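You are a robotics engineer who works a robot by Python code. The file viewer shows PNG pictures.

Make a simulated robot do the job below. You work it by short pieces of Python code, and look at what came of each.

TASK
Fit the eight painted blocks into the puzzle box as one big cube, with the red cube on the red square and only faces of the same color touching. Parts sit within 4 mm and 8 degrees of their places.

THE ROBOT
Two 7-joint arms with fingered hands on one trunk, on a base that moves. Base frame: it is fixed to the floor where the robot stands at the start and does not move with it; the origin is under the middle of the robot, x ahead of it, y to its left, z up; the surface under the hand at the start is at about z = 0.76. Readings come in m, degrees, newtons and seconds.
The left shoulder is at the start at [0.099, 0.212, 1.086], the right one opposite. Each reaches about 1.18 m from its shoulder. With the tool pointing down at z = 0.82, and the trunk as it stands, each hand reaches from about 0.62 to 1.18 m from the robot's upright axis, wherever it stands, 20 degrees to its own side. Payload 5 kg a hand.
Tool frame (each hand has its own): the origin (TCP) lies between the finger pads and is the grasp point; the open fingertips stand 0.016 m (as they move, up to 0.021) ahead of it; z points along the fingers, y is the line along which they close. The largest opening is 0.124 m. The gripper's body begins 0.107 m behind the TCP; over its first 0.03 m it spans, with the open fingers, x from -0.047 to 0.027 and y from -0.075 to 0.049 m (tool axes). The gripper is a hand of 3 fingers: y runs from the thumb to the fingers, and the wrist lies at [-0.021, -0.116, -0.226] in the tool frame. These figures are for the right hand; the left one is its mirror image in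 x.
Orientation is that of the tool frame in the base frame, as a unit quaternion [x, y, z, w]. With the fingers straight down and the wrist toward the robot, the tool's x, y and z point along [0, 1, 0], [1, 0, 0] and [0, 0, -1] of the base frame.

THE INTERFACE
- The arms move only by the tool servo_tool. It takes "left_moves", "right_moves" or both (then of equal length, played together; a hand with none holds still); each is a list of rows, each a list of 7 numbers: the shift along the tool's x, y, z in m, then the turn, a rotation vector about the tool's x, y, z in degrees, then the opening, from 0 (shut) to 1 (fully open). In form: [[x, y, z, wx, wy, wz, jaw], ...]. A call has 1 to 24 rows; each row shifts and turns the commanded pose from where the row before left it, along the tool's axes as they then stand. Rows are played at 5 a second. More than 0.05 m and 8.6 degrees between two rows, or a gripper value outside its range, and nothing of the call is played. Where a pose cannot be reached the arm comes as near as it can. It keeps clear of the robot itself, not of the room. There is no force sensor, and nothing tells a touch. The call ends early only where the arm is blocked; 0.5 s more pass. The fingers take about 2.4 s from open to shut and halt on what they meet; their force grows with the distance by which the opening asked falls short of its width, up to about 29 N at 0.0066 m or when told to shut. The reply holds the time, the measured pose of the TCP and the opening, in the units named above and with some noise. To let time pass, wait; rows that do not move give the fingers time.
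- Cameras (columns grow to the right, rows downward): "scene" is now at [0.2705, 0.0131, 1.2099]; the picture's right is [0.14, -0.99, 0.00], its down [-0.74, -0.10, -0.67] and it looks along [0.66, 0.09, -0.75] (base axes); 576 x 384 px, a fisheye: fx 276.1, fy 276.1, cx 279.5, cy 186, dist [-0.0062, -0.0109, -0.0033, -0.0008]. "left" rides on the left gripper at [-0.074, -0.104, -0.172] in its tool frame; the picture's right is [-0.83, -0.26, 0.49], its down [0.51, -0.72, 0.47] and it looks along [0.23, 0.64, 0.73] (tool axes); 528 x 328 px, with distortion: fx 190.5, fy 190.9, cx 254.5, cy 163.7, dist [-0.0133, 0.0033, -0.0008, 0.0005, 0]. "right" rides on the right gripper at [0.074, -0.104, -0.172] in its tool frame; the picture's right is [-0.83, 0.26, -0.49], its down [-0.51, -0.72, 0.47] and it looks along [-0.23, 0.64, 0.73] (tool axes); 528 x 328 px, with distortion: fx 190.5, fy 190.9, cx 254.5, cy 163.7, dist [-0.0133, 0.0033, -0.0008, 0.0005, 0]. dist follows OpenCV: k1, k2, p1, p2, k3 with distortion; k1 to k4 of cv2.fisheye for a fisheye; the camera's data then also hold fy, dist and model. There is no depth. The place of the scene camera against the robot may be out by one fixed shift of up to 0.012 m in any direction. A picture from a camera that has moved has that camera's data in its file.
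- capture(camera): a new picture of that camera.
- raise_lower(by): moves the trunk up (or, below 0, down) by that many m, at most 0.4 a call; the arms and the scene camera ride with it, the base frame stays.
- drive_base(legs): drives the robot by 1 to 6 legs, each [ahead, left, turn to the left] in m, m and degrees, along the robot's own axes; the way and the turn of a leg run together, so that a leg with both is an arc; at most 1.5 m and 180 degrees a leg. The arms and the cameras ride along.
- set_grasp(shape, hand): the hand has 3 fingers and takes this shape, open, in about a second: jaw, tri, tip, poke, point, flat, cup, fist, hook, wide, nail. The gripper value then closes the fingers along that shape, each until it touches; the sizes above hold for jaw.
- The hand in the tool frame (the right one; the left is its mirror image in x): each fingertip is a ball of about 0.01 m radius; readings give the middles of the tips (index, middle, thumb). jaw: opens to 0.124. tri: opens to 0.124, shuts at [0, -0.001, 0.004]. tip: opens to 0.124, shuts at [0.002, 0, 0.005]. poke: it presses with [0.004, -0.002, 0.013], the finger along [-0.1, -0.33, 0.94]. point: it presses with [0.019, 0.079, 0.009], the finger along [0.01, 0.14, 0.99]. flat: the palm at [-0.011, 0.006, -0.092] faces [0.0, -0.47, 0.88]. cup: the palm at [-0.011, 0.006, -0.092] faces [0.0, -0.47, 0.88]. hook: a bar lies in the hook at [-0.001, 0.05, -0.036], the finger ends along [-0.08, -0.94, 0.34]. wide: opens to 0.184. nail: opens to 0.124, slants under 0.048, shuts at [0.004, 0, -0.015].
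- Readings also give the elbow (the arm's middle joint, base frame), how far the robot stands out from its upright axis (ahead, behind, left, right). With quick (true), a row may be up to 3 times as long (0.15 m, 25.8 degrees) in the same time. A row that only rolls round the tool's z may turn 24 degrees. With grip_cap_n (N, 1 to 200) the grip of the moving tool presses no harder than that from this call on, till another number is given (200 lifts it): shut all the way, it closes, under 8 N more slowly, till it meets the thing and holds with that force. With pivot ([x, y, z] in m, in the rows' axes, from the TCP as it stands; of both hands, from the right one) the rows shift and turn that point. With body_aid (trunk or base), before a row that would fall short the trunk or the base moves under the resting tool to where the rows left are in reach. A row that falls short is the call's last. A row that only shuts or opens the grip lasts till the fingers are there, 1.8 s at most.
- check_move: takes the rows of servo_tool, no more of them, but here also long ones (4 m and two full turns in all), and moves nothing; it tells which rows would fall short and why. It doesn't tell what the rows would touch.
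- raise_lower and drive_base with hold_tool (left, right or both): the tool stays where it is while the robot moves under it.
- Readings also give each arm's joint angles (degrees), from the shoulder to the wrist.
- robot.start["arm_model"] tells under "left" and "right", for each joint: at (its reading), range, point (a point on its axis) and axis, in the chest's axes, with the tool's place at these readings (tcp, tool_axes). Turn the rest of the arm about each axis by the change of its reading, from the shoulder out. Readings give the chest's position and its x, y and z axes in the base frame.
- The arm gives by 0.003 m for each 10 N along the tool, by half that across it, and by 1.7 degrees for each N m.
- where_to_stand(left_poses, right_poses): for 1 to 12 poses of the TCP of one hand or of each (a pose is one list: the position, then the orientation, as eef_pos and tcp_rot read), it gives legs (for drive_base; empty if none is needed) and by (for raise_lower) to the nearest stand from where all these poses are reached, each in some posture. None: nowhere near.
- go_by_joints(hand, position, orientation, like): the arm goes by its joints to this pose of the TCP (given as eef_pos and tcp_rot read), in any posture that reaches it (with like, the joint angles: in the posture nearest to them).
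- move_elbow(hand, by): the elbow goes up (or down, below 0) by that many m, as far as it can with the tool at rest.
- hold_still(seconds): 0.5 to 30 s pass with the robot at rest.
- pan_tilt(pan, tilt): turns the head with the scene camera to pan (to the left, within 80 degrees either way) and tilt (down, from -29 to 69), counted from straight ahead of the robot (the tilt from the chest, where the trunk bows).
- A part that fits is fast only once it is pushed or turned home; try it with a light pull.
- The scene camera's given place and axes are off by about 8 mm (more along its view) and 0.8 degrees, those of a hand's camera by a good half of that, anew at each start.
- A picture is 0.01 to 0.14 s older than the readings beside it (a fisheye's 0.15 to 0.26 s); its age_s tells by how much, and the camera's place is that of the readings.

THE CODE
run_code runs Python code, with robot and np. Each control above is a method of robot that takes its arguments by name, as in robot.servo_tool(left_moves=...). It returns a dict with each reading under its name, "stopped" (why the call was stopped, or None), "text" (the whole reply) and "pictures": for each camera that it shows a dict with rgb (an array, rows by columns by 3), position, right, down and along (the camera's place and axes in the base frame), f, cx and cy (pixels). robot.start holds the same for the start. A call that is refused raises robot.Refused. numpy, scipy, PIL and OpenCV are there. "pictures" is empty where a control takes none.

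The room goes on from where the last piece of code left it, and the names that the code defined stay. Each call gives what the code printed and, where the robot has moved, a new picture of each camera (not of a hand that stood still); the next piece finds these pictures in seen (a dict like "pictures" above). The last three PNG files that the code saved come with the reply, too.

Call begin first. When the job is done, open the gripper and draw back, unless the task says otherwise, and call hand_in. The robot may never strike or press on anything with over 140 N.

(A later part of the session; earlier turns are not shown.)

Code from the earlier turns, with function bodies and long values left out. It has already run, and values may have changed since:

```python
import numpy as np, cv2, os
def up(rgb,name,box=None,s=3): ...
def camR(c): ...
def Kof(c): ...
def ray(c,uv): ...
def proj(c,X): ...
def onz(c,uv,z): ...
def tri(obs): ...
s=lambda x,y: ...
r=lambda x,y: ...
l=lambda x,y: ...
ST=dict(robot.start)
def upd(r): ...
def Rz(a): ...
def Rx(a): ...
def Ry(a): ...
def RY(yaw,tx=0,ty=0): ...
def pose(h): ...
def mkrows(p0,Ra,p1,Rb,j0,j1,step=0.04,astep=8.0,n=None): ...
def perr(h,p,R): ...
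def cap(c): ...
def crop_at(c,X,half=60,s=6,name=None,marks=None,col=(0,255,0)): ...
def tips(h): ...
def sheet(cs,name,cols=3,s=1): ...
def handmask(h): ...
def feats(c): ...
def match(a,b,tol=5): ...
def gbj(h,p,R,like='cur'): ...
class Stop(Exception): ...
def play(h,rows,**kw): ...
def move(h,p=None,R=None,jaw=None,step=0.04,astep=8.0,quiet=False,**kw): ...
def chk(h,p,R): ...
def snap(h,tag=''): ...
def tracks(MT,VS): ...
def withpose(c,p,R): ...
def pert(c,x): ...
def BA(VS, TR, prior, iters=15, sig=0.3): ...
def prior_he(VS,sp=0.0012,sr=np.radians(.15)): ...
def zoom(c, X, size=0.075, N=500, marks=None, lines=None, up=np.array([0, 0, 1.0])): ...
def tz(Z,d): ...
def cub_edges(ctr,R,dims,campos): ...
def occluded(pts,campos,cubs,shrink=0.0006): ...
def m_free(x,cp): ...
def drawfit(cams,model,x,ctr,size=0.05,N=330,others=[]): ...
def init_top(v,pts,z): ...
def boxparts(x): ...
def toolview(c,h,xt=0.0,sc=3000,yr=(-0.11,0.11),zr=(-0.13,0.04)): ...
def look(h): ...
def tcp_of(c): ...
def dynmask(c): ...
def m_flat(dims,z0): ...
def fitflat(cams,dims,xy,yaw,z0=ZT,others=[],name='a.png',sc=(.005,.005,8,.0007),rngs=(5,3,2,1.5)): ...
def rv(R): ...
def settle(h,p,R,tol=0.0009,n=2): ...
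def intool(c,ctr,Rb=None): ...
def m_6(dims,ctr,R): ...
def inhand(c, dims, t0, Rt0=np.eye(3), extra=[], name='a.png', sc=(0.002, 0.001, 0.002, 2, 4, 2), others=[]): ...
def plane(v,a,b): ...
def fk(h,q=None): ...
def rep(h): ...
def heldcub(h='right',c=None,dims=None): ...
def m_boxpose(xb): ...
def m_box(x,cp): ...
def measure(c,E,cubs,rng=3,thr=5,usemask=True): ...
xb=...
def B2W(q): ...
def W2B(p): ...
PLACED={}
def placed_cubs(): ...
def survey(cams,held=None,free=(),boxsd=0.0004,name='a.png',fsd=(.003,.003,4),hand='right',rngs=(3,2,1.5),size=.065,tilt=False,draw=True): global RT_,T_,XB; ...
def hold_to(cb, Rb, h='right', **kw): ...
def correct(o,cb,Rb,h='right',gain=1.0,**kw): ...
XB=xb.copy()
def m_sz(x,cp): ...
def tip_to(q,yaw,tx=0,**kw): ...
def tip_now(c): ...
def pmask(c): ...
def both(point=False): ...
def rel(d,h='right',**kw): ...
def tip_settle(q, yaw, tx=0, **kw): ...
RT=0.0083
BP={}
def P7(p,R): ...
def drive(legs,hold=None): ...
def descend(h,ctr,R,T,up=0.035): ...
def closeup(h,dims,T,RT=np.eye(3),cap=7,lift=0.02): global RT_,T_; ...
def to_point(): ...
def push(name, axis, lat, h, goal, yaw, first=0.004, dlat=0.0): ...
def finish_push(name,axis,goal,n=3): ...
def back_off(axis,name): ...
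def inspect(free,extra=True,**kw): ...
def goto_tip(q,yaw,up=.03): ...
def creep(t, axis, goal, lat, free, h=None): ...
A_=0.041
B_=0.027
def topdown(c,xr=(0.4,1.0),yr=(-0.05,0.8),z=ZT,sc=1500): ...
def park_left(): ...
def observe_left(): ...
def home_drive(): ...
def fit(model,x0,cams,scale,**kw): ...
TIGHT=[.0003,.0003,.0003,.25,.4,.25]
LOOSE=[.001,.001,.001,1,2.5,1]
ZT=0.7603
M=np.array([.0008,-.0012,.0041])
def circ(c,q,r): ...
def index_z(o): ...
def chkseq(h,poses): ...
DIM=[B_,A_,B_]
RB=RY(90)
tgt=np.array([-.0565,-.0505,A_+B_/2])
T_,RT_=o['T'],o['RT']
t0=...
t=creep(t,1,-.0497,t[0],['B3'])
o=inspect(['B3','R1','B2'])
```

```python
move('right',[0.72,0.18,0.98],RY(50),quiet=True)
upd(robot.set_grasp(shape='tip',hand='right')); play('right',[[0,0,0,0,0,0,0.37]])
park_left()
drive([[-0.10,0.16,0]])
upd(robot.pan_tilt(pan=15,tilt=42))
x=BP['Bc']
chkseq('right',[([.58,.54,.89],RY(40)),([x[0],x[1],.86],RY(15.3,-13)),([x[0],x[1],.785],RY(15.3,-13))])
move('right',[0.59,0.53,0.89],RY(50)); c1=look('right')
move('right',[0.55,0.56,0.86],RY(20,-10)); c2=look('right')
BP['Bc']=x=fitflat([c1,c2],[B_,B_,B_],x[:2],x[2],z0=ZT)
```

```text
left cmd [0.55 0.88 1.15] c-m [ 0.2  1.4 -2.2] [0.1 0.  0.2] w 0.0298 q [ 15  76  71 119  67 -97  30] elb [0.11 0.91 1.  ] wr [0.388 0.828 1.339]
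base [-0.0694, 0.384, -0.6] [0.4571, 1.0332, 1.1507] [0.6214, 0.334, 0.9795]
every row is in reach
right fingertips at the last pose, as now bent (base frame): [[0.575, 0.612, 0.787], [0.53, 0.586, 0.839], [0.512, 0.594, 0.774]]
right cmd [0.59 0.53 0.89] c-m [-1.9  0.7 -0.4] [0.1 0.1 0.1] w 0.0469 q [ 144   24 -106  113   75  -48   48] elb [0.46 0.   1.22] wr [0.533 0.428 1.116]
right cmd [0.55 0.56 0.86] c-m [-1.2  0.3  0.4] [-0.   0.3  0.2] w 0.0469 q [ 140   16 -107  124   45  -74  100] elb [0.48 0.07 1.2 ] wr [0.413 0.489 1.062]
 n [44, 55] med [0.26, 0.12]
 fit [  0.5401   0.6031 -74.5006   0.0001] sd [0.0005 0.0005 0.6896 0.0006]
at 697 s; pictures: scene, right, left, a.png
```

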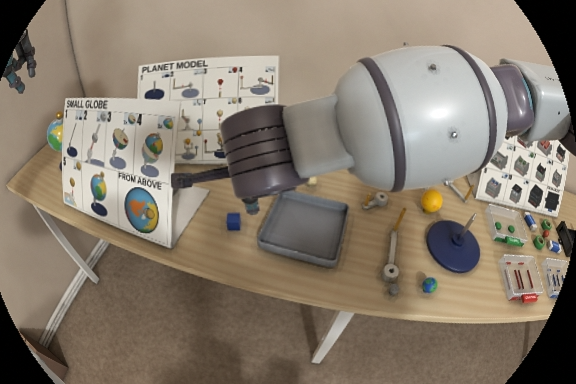

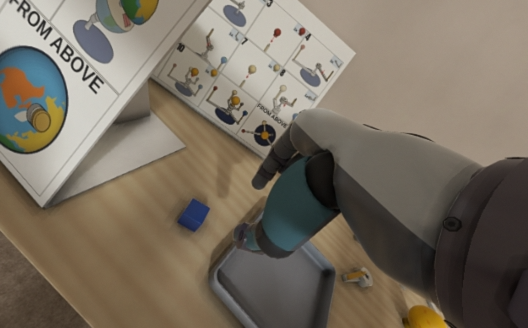

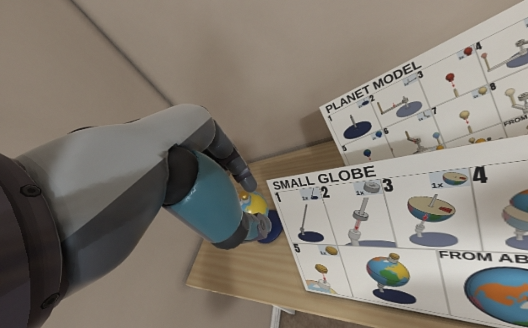

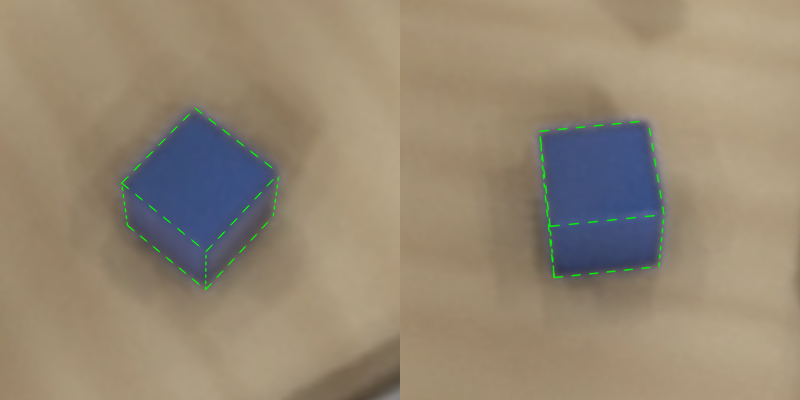

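```python
Rg=RY(x[2]+90,-13); DIM=[B_]*3; RT0=Rx(13)
T=M+RT0@np.array([0,0,B_/2-.0045]); print(T)
c=descend('right',[x[0],x[1],ZT+B_/2],Rg,T)
xx=fitflat([c],DIM,x[:2],x[2],z0=ZT,name='b.png'); Tm=intool(c,[xx[0],xx[1],ZT+B_/2]); print(Tm)
assert np.linalg.norm(Tm-T)<.003
c=closeup('right',DIM,Tm,RT0,cap=5,lift=0.005)
upd(robot.hold_still(seconds=4))
c=look('right'); T_,RT_=inhand(c,DIM,T_,RT_,sc=(.001,.0007,.0007,2,3,2)); print(ST['right_width'],ST['right_fingertips'])
print('tips in block frame mm',(np.array(ST['right_fingertips'])-T_)@RT_*1e3)
```

```text
[ 0.0008 -0.0032  0.0129]
 hover err [ 0.1 -0.2  0.6]
right cmd [0.5407 0.6023 0.7877] c-m [-1.   1.5  2.8] [ 0.3 -0.   0.2] w 0.0469 q [ 134    7 -111  120   37  -81  110] elb [0.5  0.14 1.14] wr [0.388 0.538 0.98 ]
   settle err mm [-0.4  0.9  1.7] deg [ 0.22 -0.09  0.24]
   settle err mm [ 0.6 -0.7 -1.1] deg [ 0.24 -0.05  0.21]
   settle err mm [-0.9 -0.7  0.2] deg [0.25 0.01 0.25]
 n [55] med [0.17]
 fit [  0.5398   0.6043 -74.9806  -0.0001] sd [0.001  0.0006 0.7486 0.0006]
[ 0.0016 -0.0042  0.0124]
0.0243 [[0.0018, 0.0199, 0.0051], [-0.0129, -0.0045, -0.0683], [-0.0004, -0.0255, 0.004]]
right cmd [0.5409 0.6025 0.7932] c-m [-1.   0.8  1.7] [ 0.3 -0.   0.2] w 0.0243 q [ 134    7 -110  120   37  -81  109] elb [0.5  0.14 1.14] wr [0.389 0.538 0.986]
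 n [40] med [0.21]
 in hand mm [ 1.7 -4.2 12.5] deg [10.7  1.2 -0.7] sd [0.3 0.5 0.6] [1.2 0.9 0.8]
 n [39] med [0.19]
 in hand mm [ 1.6 -3.9 12.5] deg [ 9.4  0.8 -1. ] sd [0.3 0.5 0.6] [1.2 0.8 0.7]
0.0243 [[0.0018, 0.0199, 0.0051], [-0.0129, -0.0045, -0.0691], [-0.0004, -0.0255, 0.004]]
tips in block frame mm [[ -0.0554  22.266  -11.1813]
 [-13.2527 -14.1443 -80.5875]
 [ -1.4824 -22.7422  -4.9013]]
at 711 s; pictures: scene, right, b.png, a.png
```

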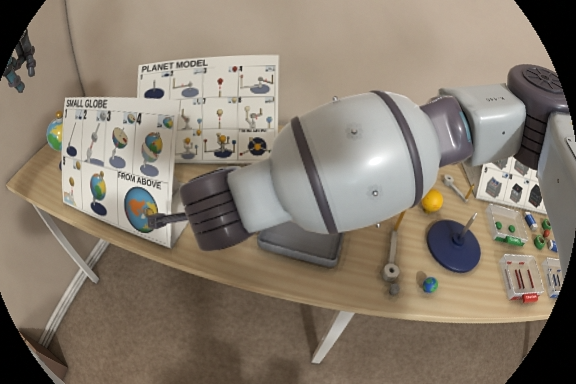

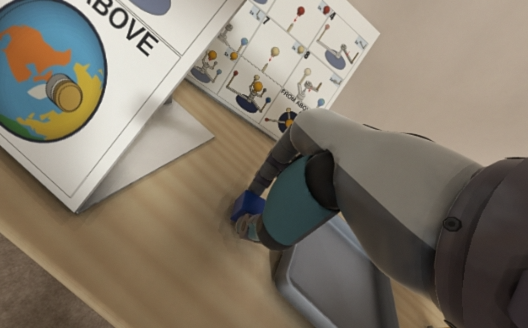

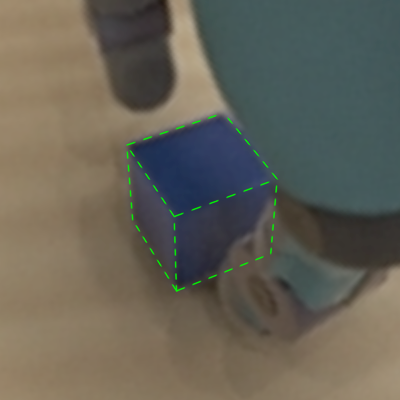

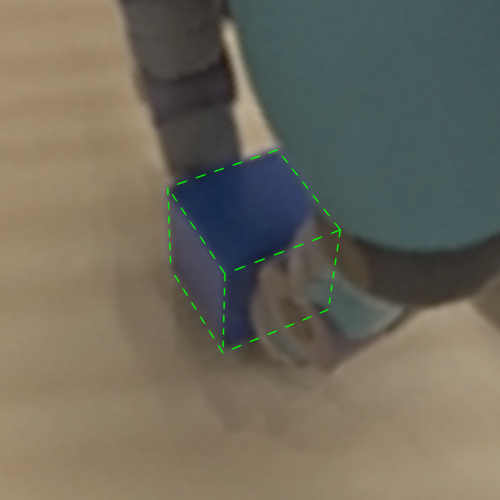

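```python
move('right',[0.55,0.57,0.92],step=.02,quiet=True)
move('right',[0.66,0.38,0.98],RY(80,-10),step=.03,quiet=True)
home_drive()
upd(robot.pan_tilt(pan=5,tilt=38))
observe_left()
RB=RY(90); tgt=np.array([-.0560,-.0562,A_+B_/2])
hold_to(tgt+[-.003,-.003,.10],RB,step=.03,quiet=True)
hold_to(tgt+[-.005,-.005,.04],RB,step=.015)
o=survey(both(),DIM,boxsd=.002,name='b.png'); T_,RT_=o['T'],o['RT']
correct(o,tgt+[-.002,-.002,.02],RB,step=.005)
o=survey(both(),DIM); index_z(o)
```

```text
base [0.026, 0.2278, -0.7] [0.5517, 0.8765, 1.1512] [0.7576, 0.224, 0.9778]
left cmd [0.8  0.46 0.92] c-m [-0.5  0.4  3.1] [ 0.3  0.1 -0.2] w 0.0298 q [-23 120  52 127  28 -57  94] elb [0.37 0.84 1.2 ] wr [0.6   0.481 1.075]
right cmd [0.8731 0.272  0.877 ] c-m [-1.6  1.7 -2. ] [-0.3 -0.3  0. ] w 0.0225 q [126  27 -90  74 128 -59 -57] elb [ 0.57 -0.17  1.08] wr [0.9   0.12  1.081]
 n [279, 213] med [0.16, 0.28]
 box shift [ 0.6 -0. ] -0.12
  held c [-59.9 -62.7  96.1] rot [-0.6  1.1  0.4] bottom v [46.6 46.7 73.6 73.7] u [49.3 49.4 76.3 76.4] z [82.2 82.5 82.7 83. ] | T [ 1.7 -4.  12.6] [10.3  1.7 -1.2]
right cmd [0.8745 0.2765 0.8555] c-m [-1.9  2.6 -1.4] [ 0.1 -0.2  0.2] w 0.0225 q [124  27 -90  74 126 -57 -58] elb [ 0.57 -0.18  1.07] wr [0.897 0.122 1.059]
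 n [231, 217] med [0.19, 0.28]
 box shift [-0.   0.1] 0.04
  held c [-57.7 -59.2  74.8] rot [-0.6 -0.1 -0.1] bottom v [44.2 44.2 71.2 71.2] u [45.8 45.9 72.8 72.9] z [61.1 61.1 61.4 61.4] | T [ 1.8 -4.3 12.3] [10.5  1.7 -1.3]
  index ball [-57.7 -36.5  85.5]
at 731 s; pictures: scene, right, left, b.png, a.png
```

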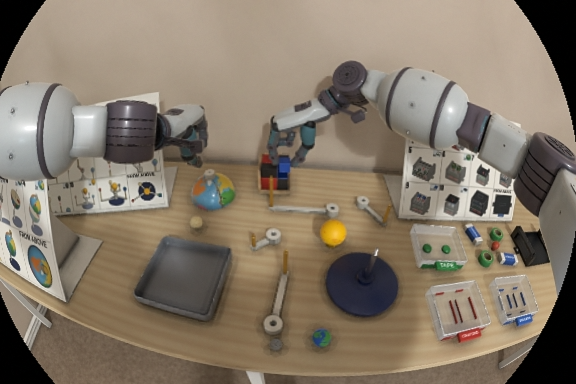

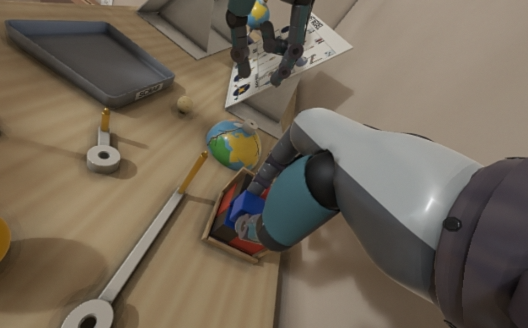

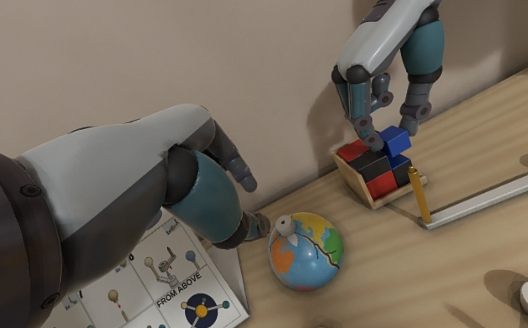

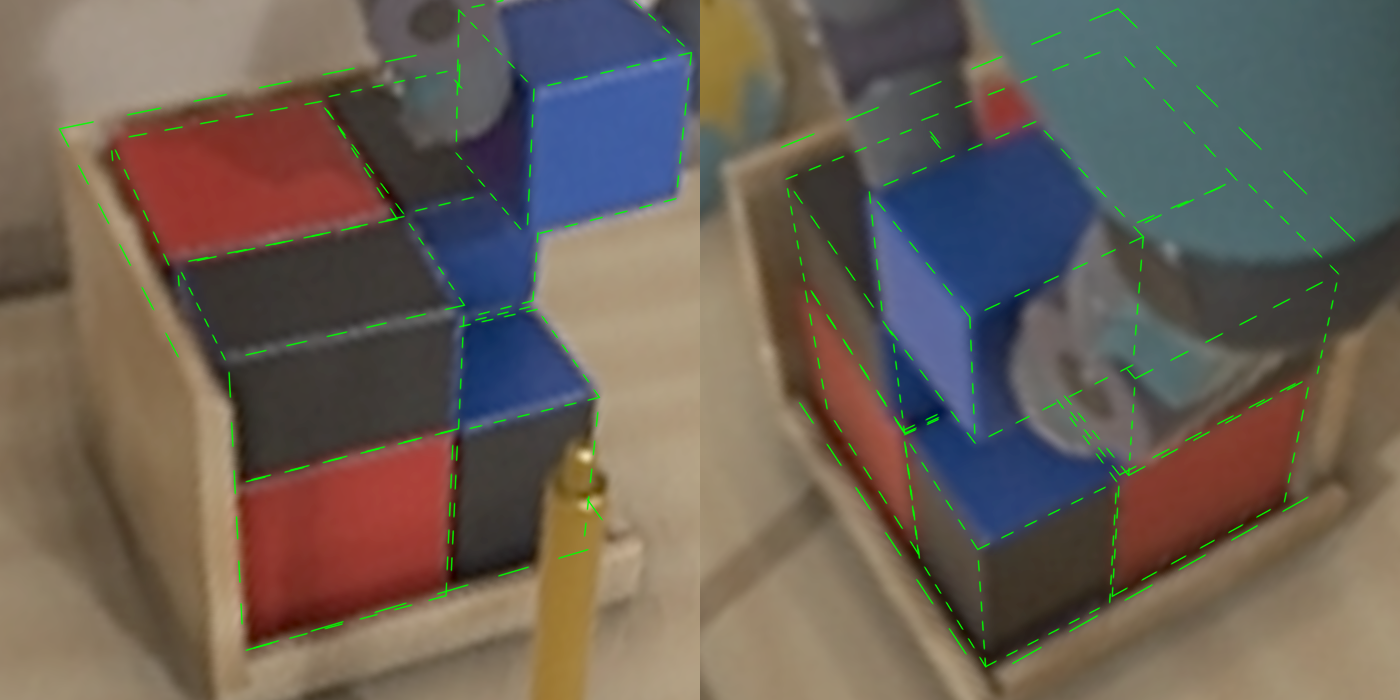

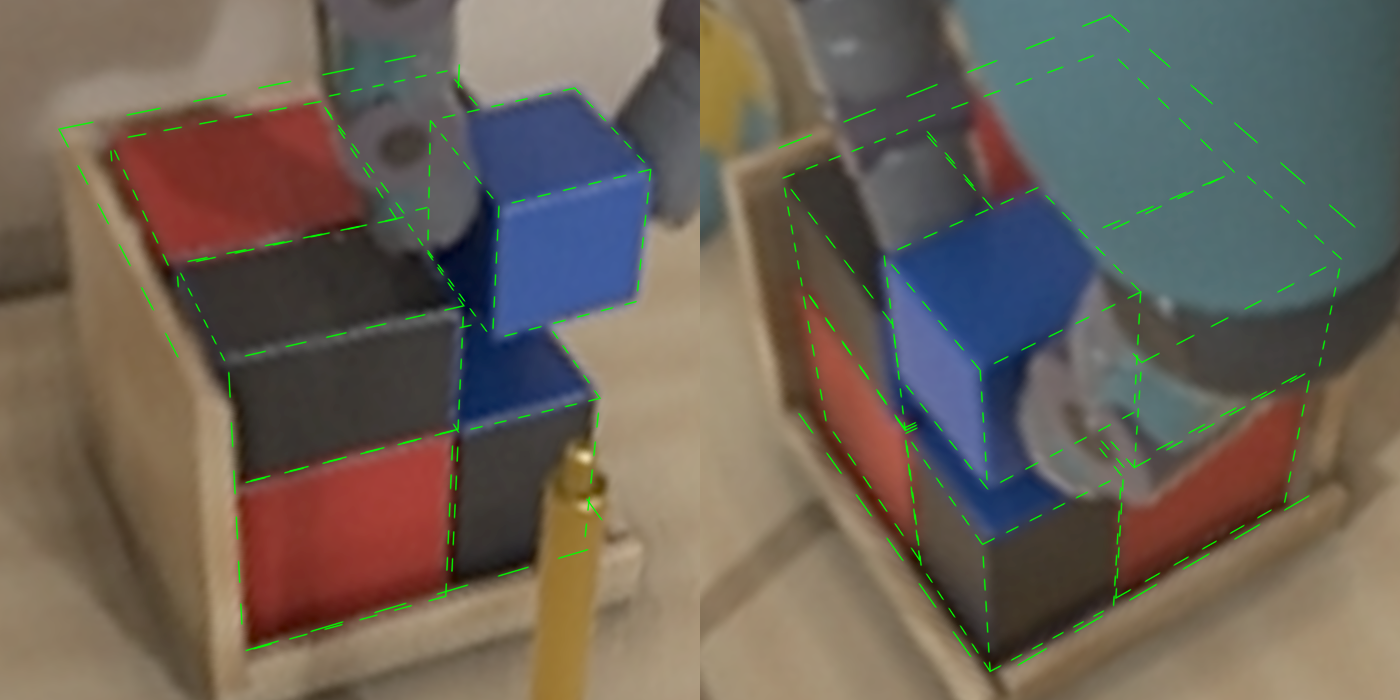

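```python
T_,RT_=o['T'],o['RT']; HELDSC=TIGHT
correct(o,tgt+[-.0005,-.0005,.015],RB,step=.002)
o=survey(both(),DIM,draw=False); q=index_z(o)
for i in range(3):
    goal=np.r_[tgt[:2],o['c'][2]-(q[2]-.0780)]
    if np.abs(goal-o['c']).max()<.0007: break
    rel((goal-o['c'])*.8,step=.001,quiet=True)
    o=survey(both(),DIM); q=index_z(o)
```

```text
right cmd [0.8756 0.2789 0.8502] c-m [-1.7  4.3 -1.6] [-0.4 -0.3  0.2] w 0.0226 q [124  27 -90  74 126 -57 -58] elb [ 0.57 -0.18  1.06] wr [0.898 0.119 1.05 ]
 n [226, 226] med [0.21, 0.28]
 box shift [-0.3 -0.1] 0.02
  held c [-56.1 -58.4  69.9] rot [0.4 0.1 0.2] bottom v [42.5 42.6 69.5 69.6] u [44.8 44.9 71.8 71.9] z [56.3 56.3 56.5 56.5] | T [ 1.5 -5.3 12.1] [10.6  1.7 -1.5]
  index ball [-57.3 -36.1  81.6]
 n [217, 229] med [0.23, 0.29]
 box shift [-0.9  0.2] -0.06
  held c [-57.3 -55.7  68.5] rot [ 0.5 -0.4  0.1] bottom v [43.7 43.7 70.7 70.7] u [42.1 42.1 69.1 69.1] z [54.8 55.  55.  55.2] | T [ 1.8 -4.8 12.6] [10.5  1.3 -1.4]
  index ball [-58.4 -33.5  80.5]
 n [212, 231] med [0.24, 0.25]
 box shift [-0.   0.6] -0.02
  held c [-56.5 -55.5  68.1] rot [ 0.7 -0.4  0.1] bottom v [42.9 42.9 69.8 69.9] u [41.8 41.9 68.8 68.9] z [54.3 54.5 54.7 54.9] | T [ 1.9 -5.  12.4] [10.5  1.2 -1.4]
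  index ball [-56.5 -32.9  80. ]
 n [213, 228] med [0.26, 0.23]
 box shift [-0.3 -0.1] 0.05
  held c [-56.5 -55.8  67.9] rot [ 0.9 -0.3  0.1] bottom v [42.9 42.9 69.9 69.9] u [42.1 42.1 69.1 69.1] z [54.1 54.3 54.6 54.7] | T [ 1.9 -4.9 12.4] [10.5  1.3 -1.4]
  index ball [-56.8 -34.   79.9]
at 738 s; pictures: scene, right, a.png
```

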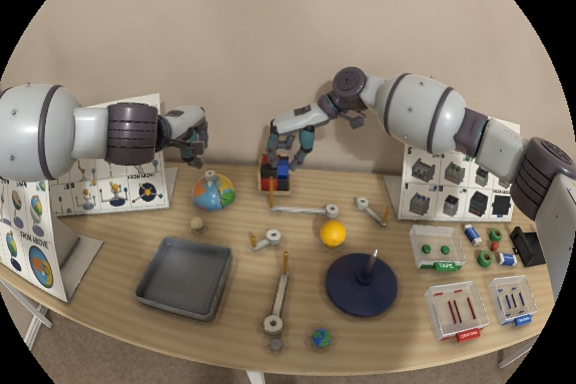

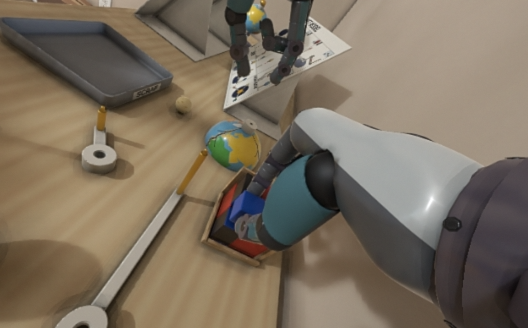

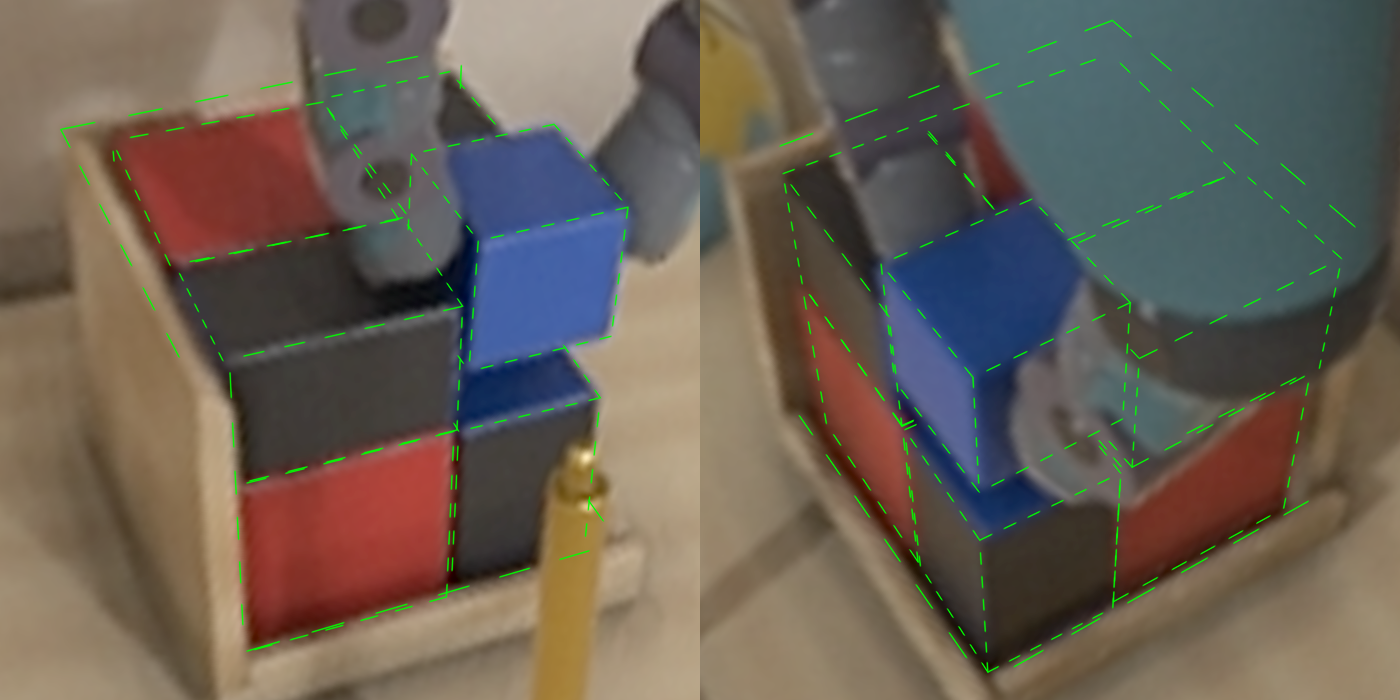

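```python
rep('right')
rel([0,0,.003],step=.001)
o=survey(both(),DIM); q=index_z(o)
```

```text
right cmd [0.877  0.2799 0.8438] c-m [-0.6  3.7 -7.4] [-0.8 -0.3 -0. ] w 0.0217 q [123  27 -90  73 127 -56 -59] elb [ 0.57 -0.17  1.06] wr [0.898 0.12  1.048]
right cmd [0.877  0.2799 0.8468] c-m [-0.8  3.4 -4.6] [-0.6 -0.3  0.2] w 0.0213 q [123  27 -90  73 127 -56 -59] elb [ 0.57 -0.17  1.07] wr [0.899 0.121 1.05 ]
 n [214, 229] med [0.25, 0.24]
 box shift [-0.1 -0. ] 0.0
  held c [-56.5 -55.6  68.4] rot [ 0.6 -0.3  0.1] bottom v [42.9 42.9 69.9 69.9] u [41.9 42.  68.9 69. ] z [54.7 54.8 55.  55.1] | T [ 1.9 -4.7 12.7] [10.5  1.3 -1.4]
  index ball [-56.6 -33.8  80.6]
at 740 s; pictures: scene, a.png
```

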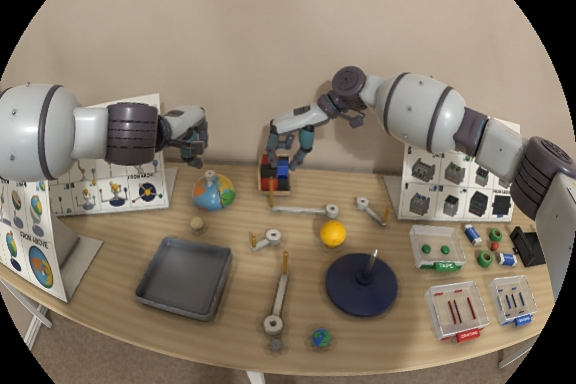

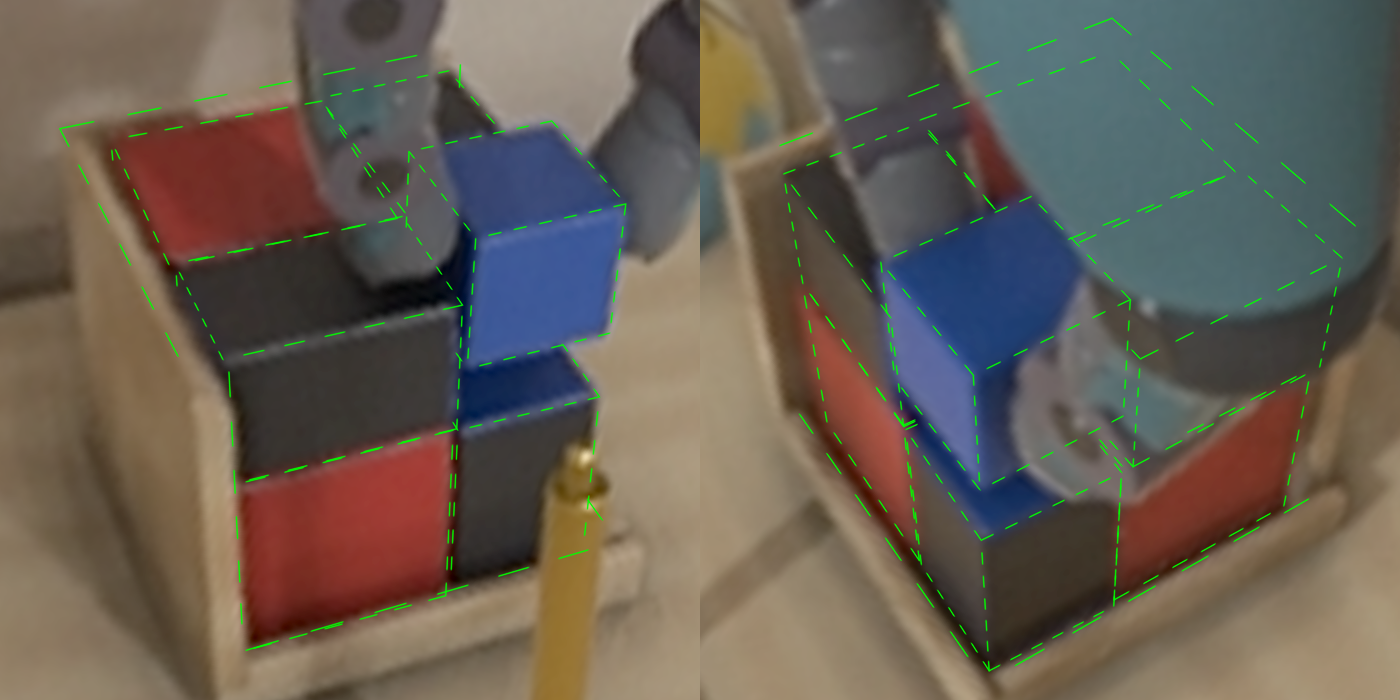

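```python
for i in range(3):
    rel([0,0,.0015],step=.001)
    o=survey(both(),DIM); q=index_z(o)
    if o['c'][2]>.0689: break
```

```text
right cmd [0.877  0.2799 0.8483] c-m [-2.   2.1 -1.3] [-0.3 -0.3  0.1] w 0.0215 q [123  27 -90  73 127 -56 -59] elb [ 0.57 -0.17  1.07] wr [0.899 0.122 1.051]
 n [212, 227] med [0.26, 0.23]
 box shift [0.1 0.1] -0.0
  held c [-55.7 -55.8  67.9] rot [ 0.6 -0.1  0.2] bottom v [42.1 42.2 69.1 69.2] u [42.1 42.2 69.1 69.2] z [54.2 54.3 54.5 54.6] | T [ 1.9 -4.9 12.3] [10.5  1.4 -1.4]
  index ball [-55.5 -33.6  79.6]
right cmd [0.877  0.2799 0.8498] c-m [-1.9  3.3 -1.6] [-0.3 -0.3  0.2] w 0.0214 q [123  27 -90  73 126 -56 -59] elb [ 0.57 -0.17  1.07] wr [0.899 0.122 1.051]
 n [218, 226] med [0.25, 0.23]
 box shift [-0.1 -0.4] 0.04
  held c [-55.8 -56.5  68.2] rot [ 0.5 -0.  -0. ] bottom v [42.3 42.3 69.3 69.3] u [42.9 42.9 69.9 69.9] z [54.5 54.6 54.8 54.8] | T [ 1.9 -4.7 12.4] [10.5  1.6 -1.3]
  index ball [-55.8 -34.8  79.9]
right cmd [0.877  0.2799 0.8513] c-m [-0.7  4.1  0.1] [-0.3 -0.3  0.2] w 0.0214 q [123  27 -90  73 126 -57 -59] elb [ 0.57 -0.17  1.07] wr [0.9   0.121 1.052]
 n [217, 231] med [0.22, 0.25]
 box shift [ 0.  -0.3] -0.03
  held c [-55.1 -56.5  68.9] rot [0.3 0.2 0. ] bottom v [41.7 41.7 68.7 68.7] u [42.9 42.9 69.9 69.9] z [55.3 55.4 55.4 55.5] | T [ 2.  -4.4 12. ] [10.6  1.8 -1.2]
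  index ball [-55.  -33.4  79.2]
at 745 s; pictures: scene, a.png
```

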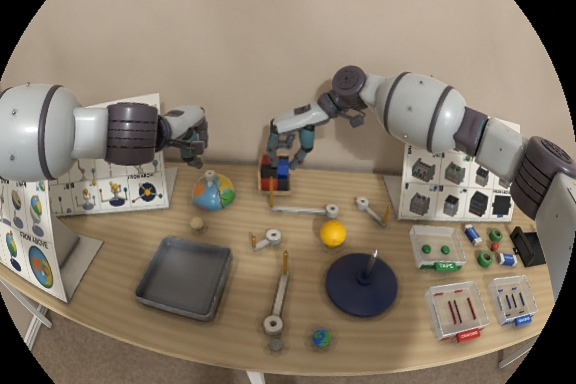

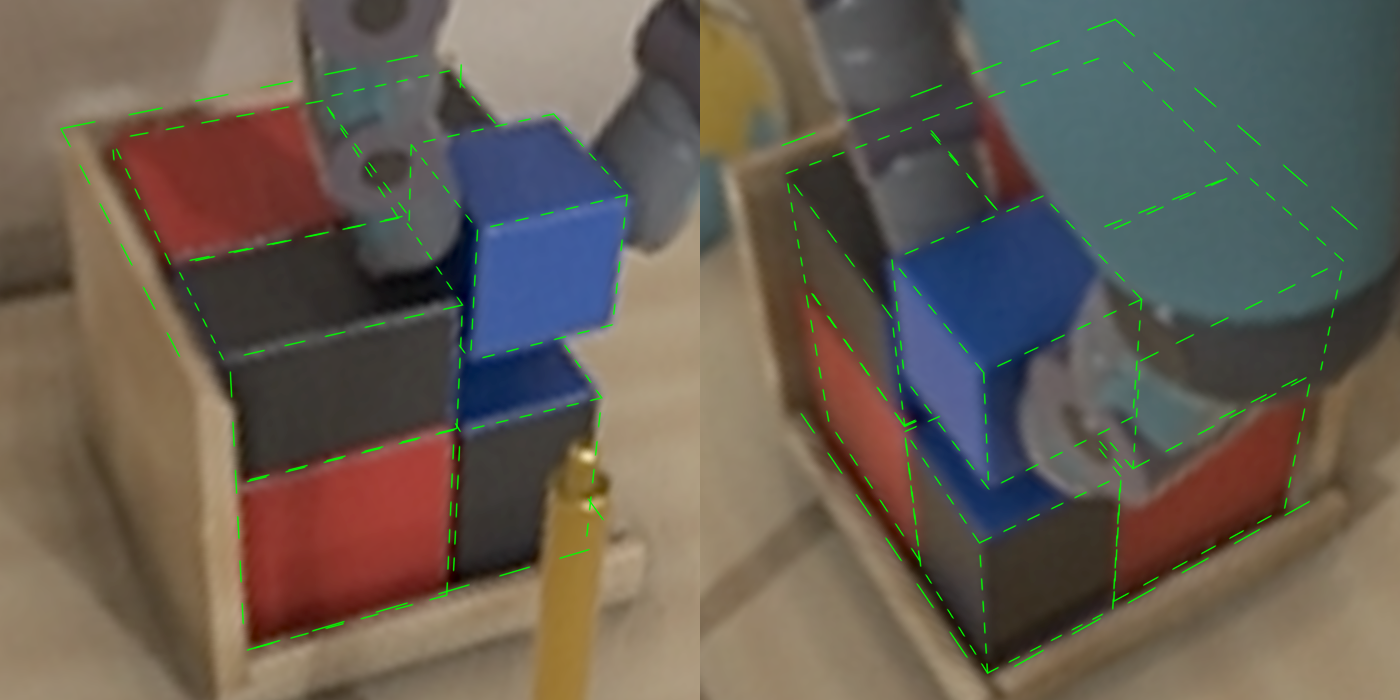

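```python
rel([-.0007,0,-.0007],quiet=True)
o=survey(both(),DIM,draw=False)
play('right',[[0,0,0,0,0,0,0.275]]); upd(robot.hold_still(seconds=0.8)); print(ST['right_width'])
ca=both(); sheet([zoom(c,B2W([-.045,-.045,.05]),.06,600) for c in ca],'b.png',2)
rel([0,0,.025],step=.005,quiet=True)
rel([0,-.02,.03],step=.02,quiet=True)
HELDSC=LOOSE
PLACED['Bc']=dict(c=tgt.copy(),yaw=0.,dims=DIM)
o=inspect(['Bc','B3','B2','R1'])
sheet([zoom(c,B2W([-.035,-.035,.04]),.065,750) for c in o['cams']],'c.png',2)
```

```text
n [212, 229] med [0.24, 0.28]
 box shift [-0.3  0.1] -0.02
  held c [-55.9 -56.   68.8] rot [0.3 0.  0. ] bottom v [42.4 42.4 69.4 69.4] u [42.4 42.4 69.4 69.4] z [55.2 55.2 55.4 55.4] | T [ 1.9 -4.1 12. ] [10.6  1.6 -1.2]
0.0317
 n [272, 342] med [0.25, 0.22]
 box shift [-0.5 -0.2] -0.12
  R1 v [ 0.1 41.1] u [ 0.7 41.7] yaw -2.3 dz 0.2 tilt [-0. -0.] sd [0.3 0.2] 0.7
  B2 v [-1.3 39.7] u [42. 69.] yaw -1.5 dz 0.2 tilt [-0.  0.] sd [0.4 0.2] 0.7
  B3 v [41.6 68.6] u [ 1.1 42.1] yaw -0.3 dz 0.3 tilt [-0. -0.] sd [0.2 0.2] 0.6
  Bc v [42.4 69.4] u [41.7 68.7] yaw -0.0 dz -0.1 tilt [0. 0.] sd [0.3 0.2] 0.7
at 756 s; pictures: scene, right, b.png, a.png, c.png
```

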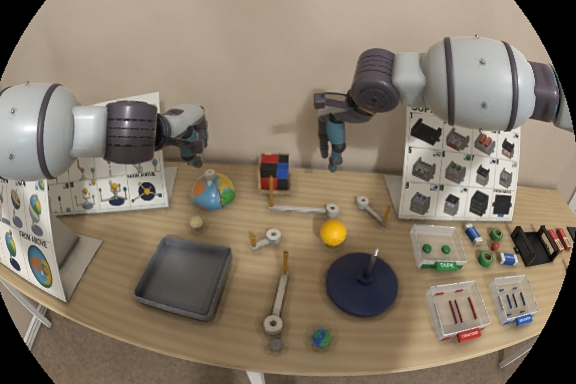

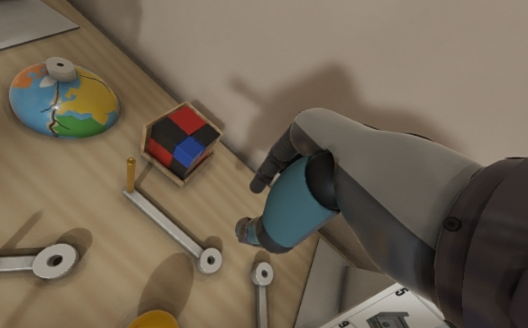

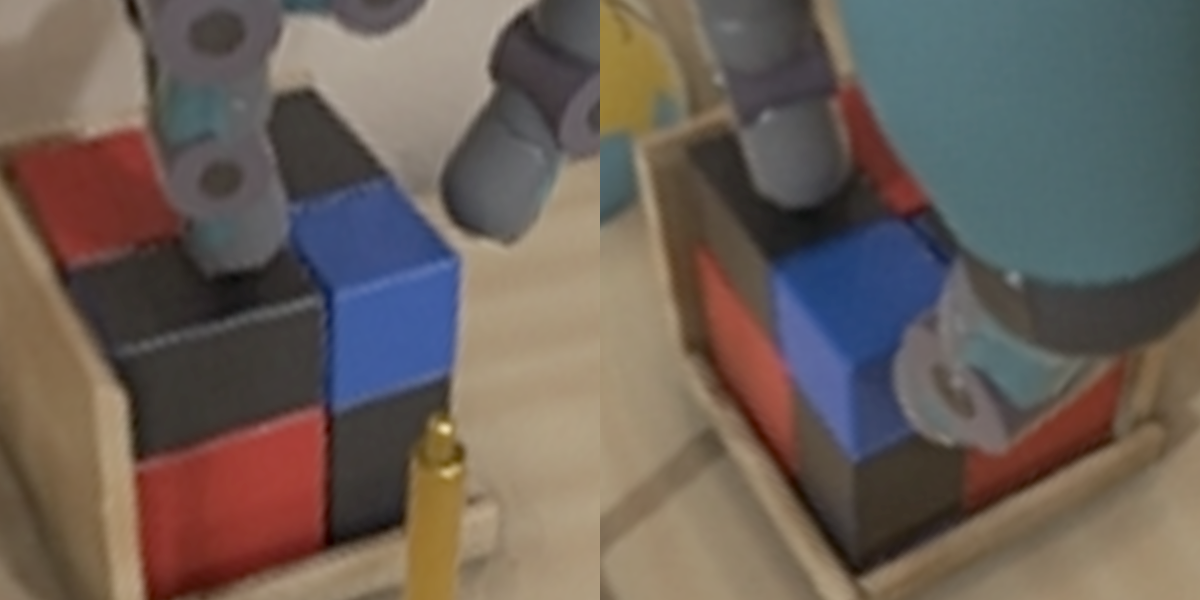

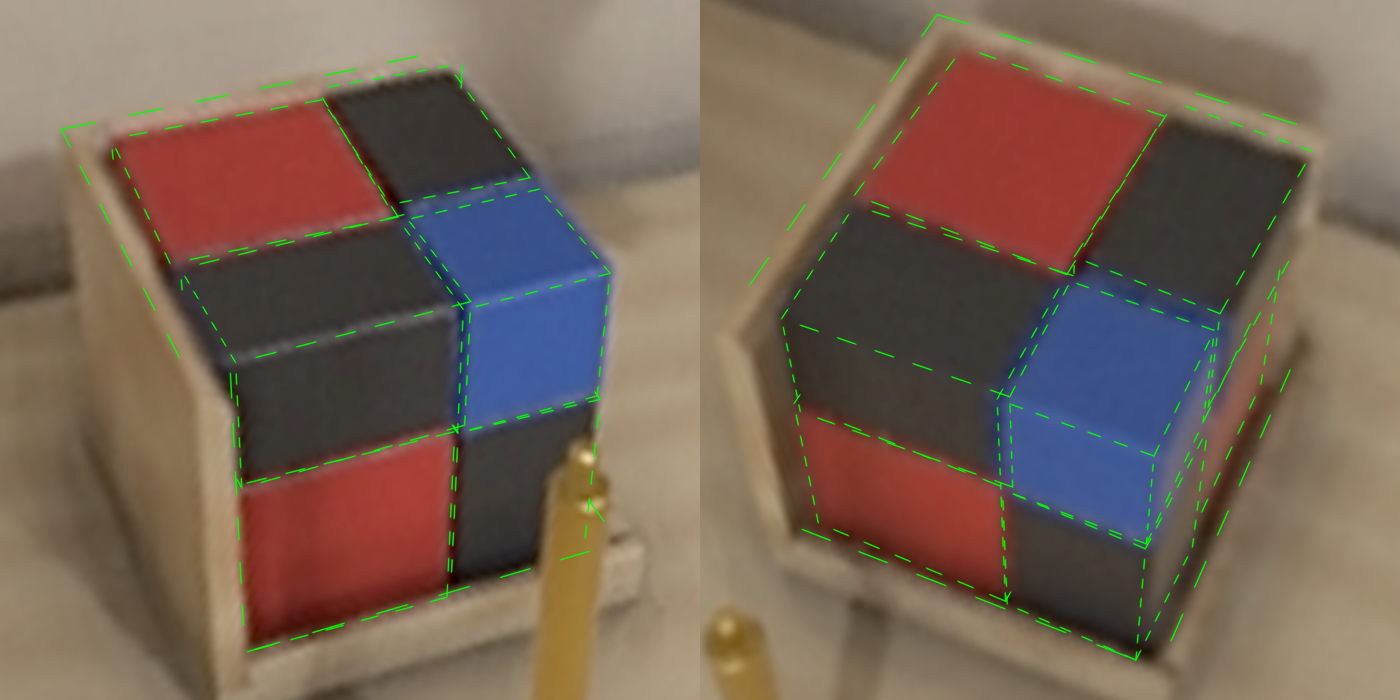

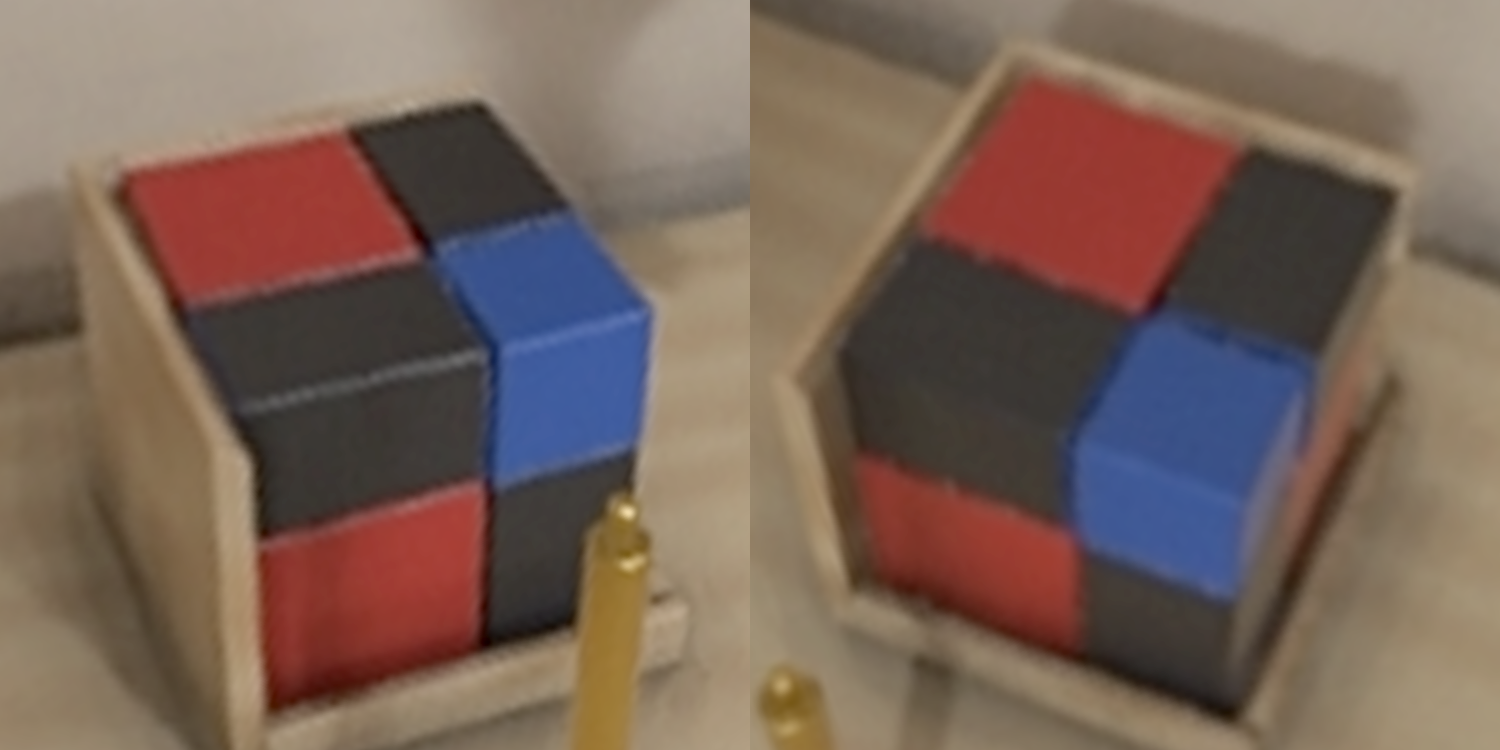

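```python
chk('right',[0.86,0.21,0.90],RY(30,25))
move('right',[0.86,0.21,0.90],RY(30,25),step=.02); ct=look('right')
move('right',[0.88,0.17,0.87],RY(62,-12),step=.02); cs_=look('right')
cl=look('left')
def rect(c,origin,ex,ey,lo=-.012,hi=.085,N=700):
    g=np.linspace(lo,hi,N); aa,bb=np.meshgrid(g,g)
    Q=np.array(origin)+aa[...,None]*np.array(ex)+bb[...,None]*np.array(ey)
    W=np.array([XB[0],XB[1],XB[3]])+Q.reshape(-1,3)@Rz(XB[2]).T
    uv=proj(c,W).reshape(N,N,2).astype(np.float32); im=cv2.remap(c['rgb'],uv[...,0],uv[...,1],cv2.INTER_CUBIC); im=(255*(im/255.)**.7).astype(np.uint8)
    for v in(.0007,.0420,.0693):
        k=int((v-lo)/(hi-lo)*(N-1))
        for s_ in range(0,N,14): im[k,s_:s_+5]=(0,255,0); im[s_:s_+5,k]=(0,255,0)
    return im
PLACED['B2']['c'][0]=-.021
o=survey([cl,ct,cs_],free=list(PLACED),boxsd=.001,fsd=(.0015,.0015,2.5),name='b.png',rngs=(2,1.5,1.5))
cc=o['cams']
sheet([rect(cc[1],[0,0,.068],[0,-1,0],[-1,0,0]),rect(cc[0],[-.069,0,.07],[0,-1,0],[0,0,-1]),rect(cc[2],[0,-.069,.07],[-1,0,0],[0,0,-1])],'a.png',3)
```

```text
every row is in reach
right fingertips at the last pose, as now bent (base frame): [[0.879, 0.22, 0.884], [0.885, 0.207, 0.954], [0.837, 0.194, 0.909]]
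right cmd [0.86 0.21 0.9 ] c-m [-1.   2.8  0.8] [-0.2 -0.  -0.1] w 0.0321 q [ 145   22 -111   79  105  -69   23] elb [ 0.56 -0.14  1.21] wr [0.863 0.182 1.154]
right cmd [0.88 0.17 0.87] c-m [-0.4  2.3  1.6] [-0.2  0.3  0.1] w 0.0321 q [128  43 -96  91 108 -38 -23] elb [ 0.5  -0.29  1.1 ] wr [0.823 0.015 1.065]
 n [275, 324, 326] med [0.23, 0.15, 0.17]
 box shift [-0.6 -0.2] -0.23
  red v [ 1.2 42.2] u [ 0. 41.] yaw 0.0 dz 0.0 tilt [0. 0.] sd [1.5 1.5] 2.5
  R2 v [ 1.7 42.7] u [42.2 69.2] yaw -0.1 dz 0.1 tilt [-0. -0.] sd [0.4 0.2] 0.7
  R3 v [41.4 68.4] u [-0.4 40.6] yaw 0.7 dz 0.2 tilt [-0.  0.] sd [0.2 0.3] 0.6
  B1 v [42.3 69.3] u [42. 69.] yaw -0.4 dz -0.2 tilt [ 0. -0.] sd [0.2 0.2] 0.7
  R1 v [-0.1 40.9] u [ 0.5 41.5] yaw -2.1 dz 0.1 tilt [ 0. -0.] sd [0.2 0.2] 0.6
  B2 v [-0.6 40.4] u [41.8 68.8] yaw -2.4 dz 0.2 tilt [-0. -0.] sd [0.3 0.2] 0.6
  B3 v [41.7 68.7] u [ 1. 42.] yaw -0.4 dz 0.5 tilt [-0.  0.] sd [0.2 0.2] 0.5
  Bc v [42.2 69.2] u [41.9 68.9] yaw -0.0 dz -0.3 tilt [0. 0.] sd [0.2 0.2] 0.6
at 762 s; pictures: scene, right, b.png
```

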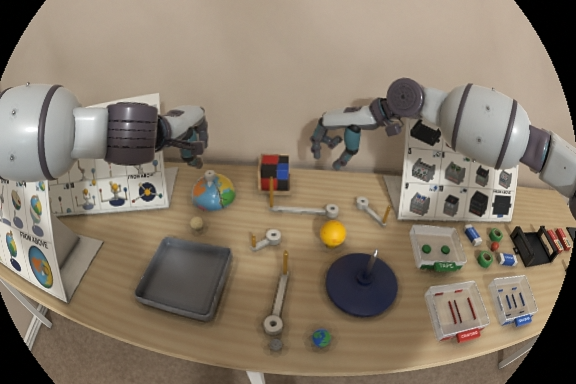

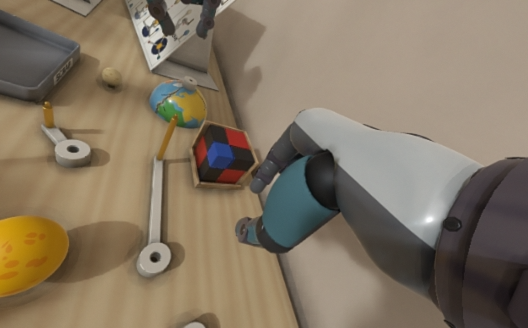

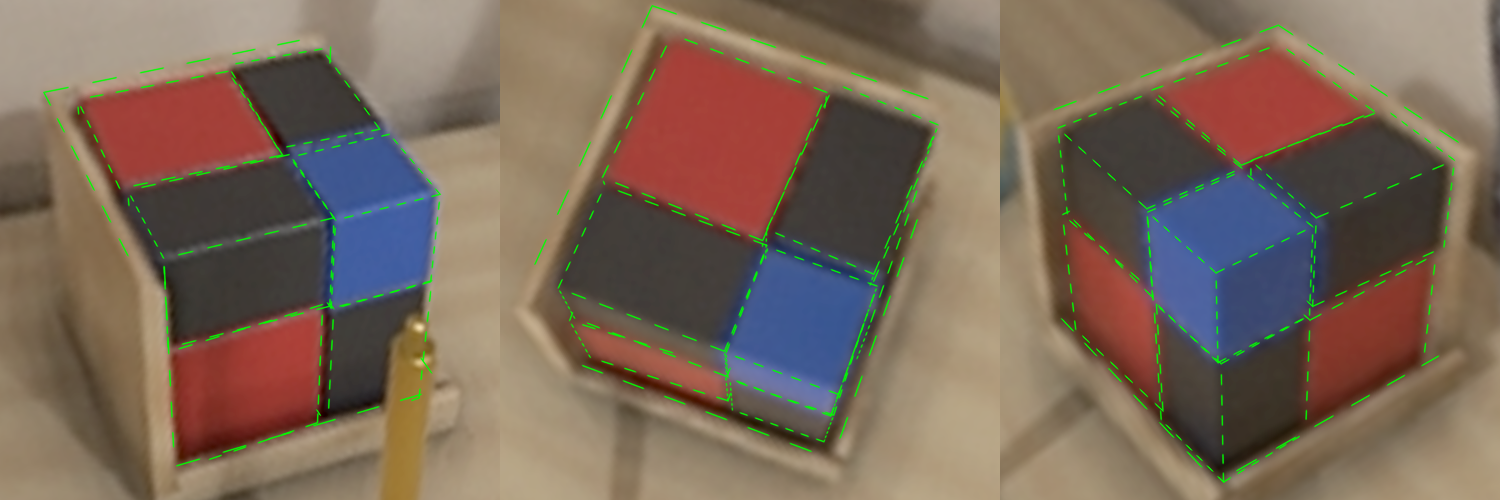

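```python
sheet([rect(cc[1],[0,0,.068],[0,-1,0],[-1,0,0],N=520),rect(cc[0],[-.069,0,.07],[0,-1,0],[0,0,-1],N=520),rect(cc[2],[0,-.069,.07],[-1,0,0],[0,0,-1],N=520)],'faces.png',3)
print(XB[:4],xb[:4])
```

```text
[0.9296 0.3349 3.3665 0.7695] [0.9298 0.335  3.0005 0.7692]
at 762 s; pictures: faces.png
```

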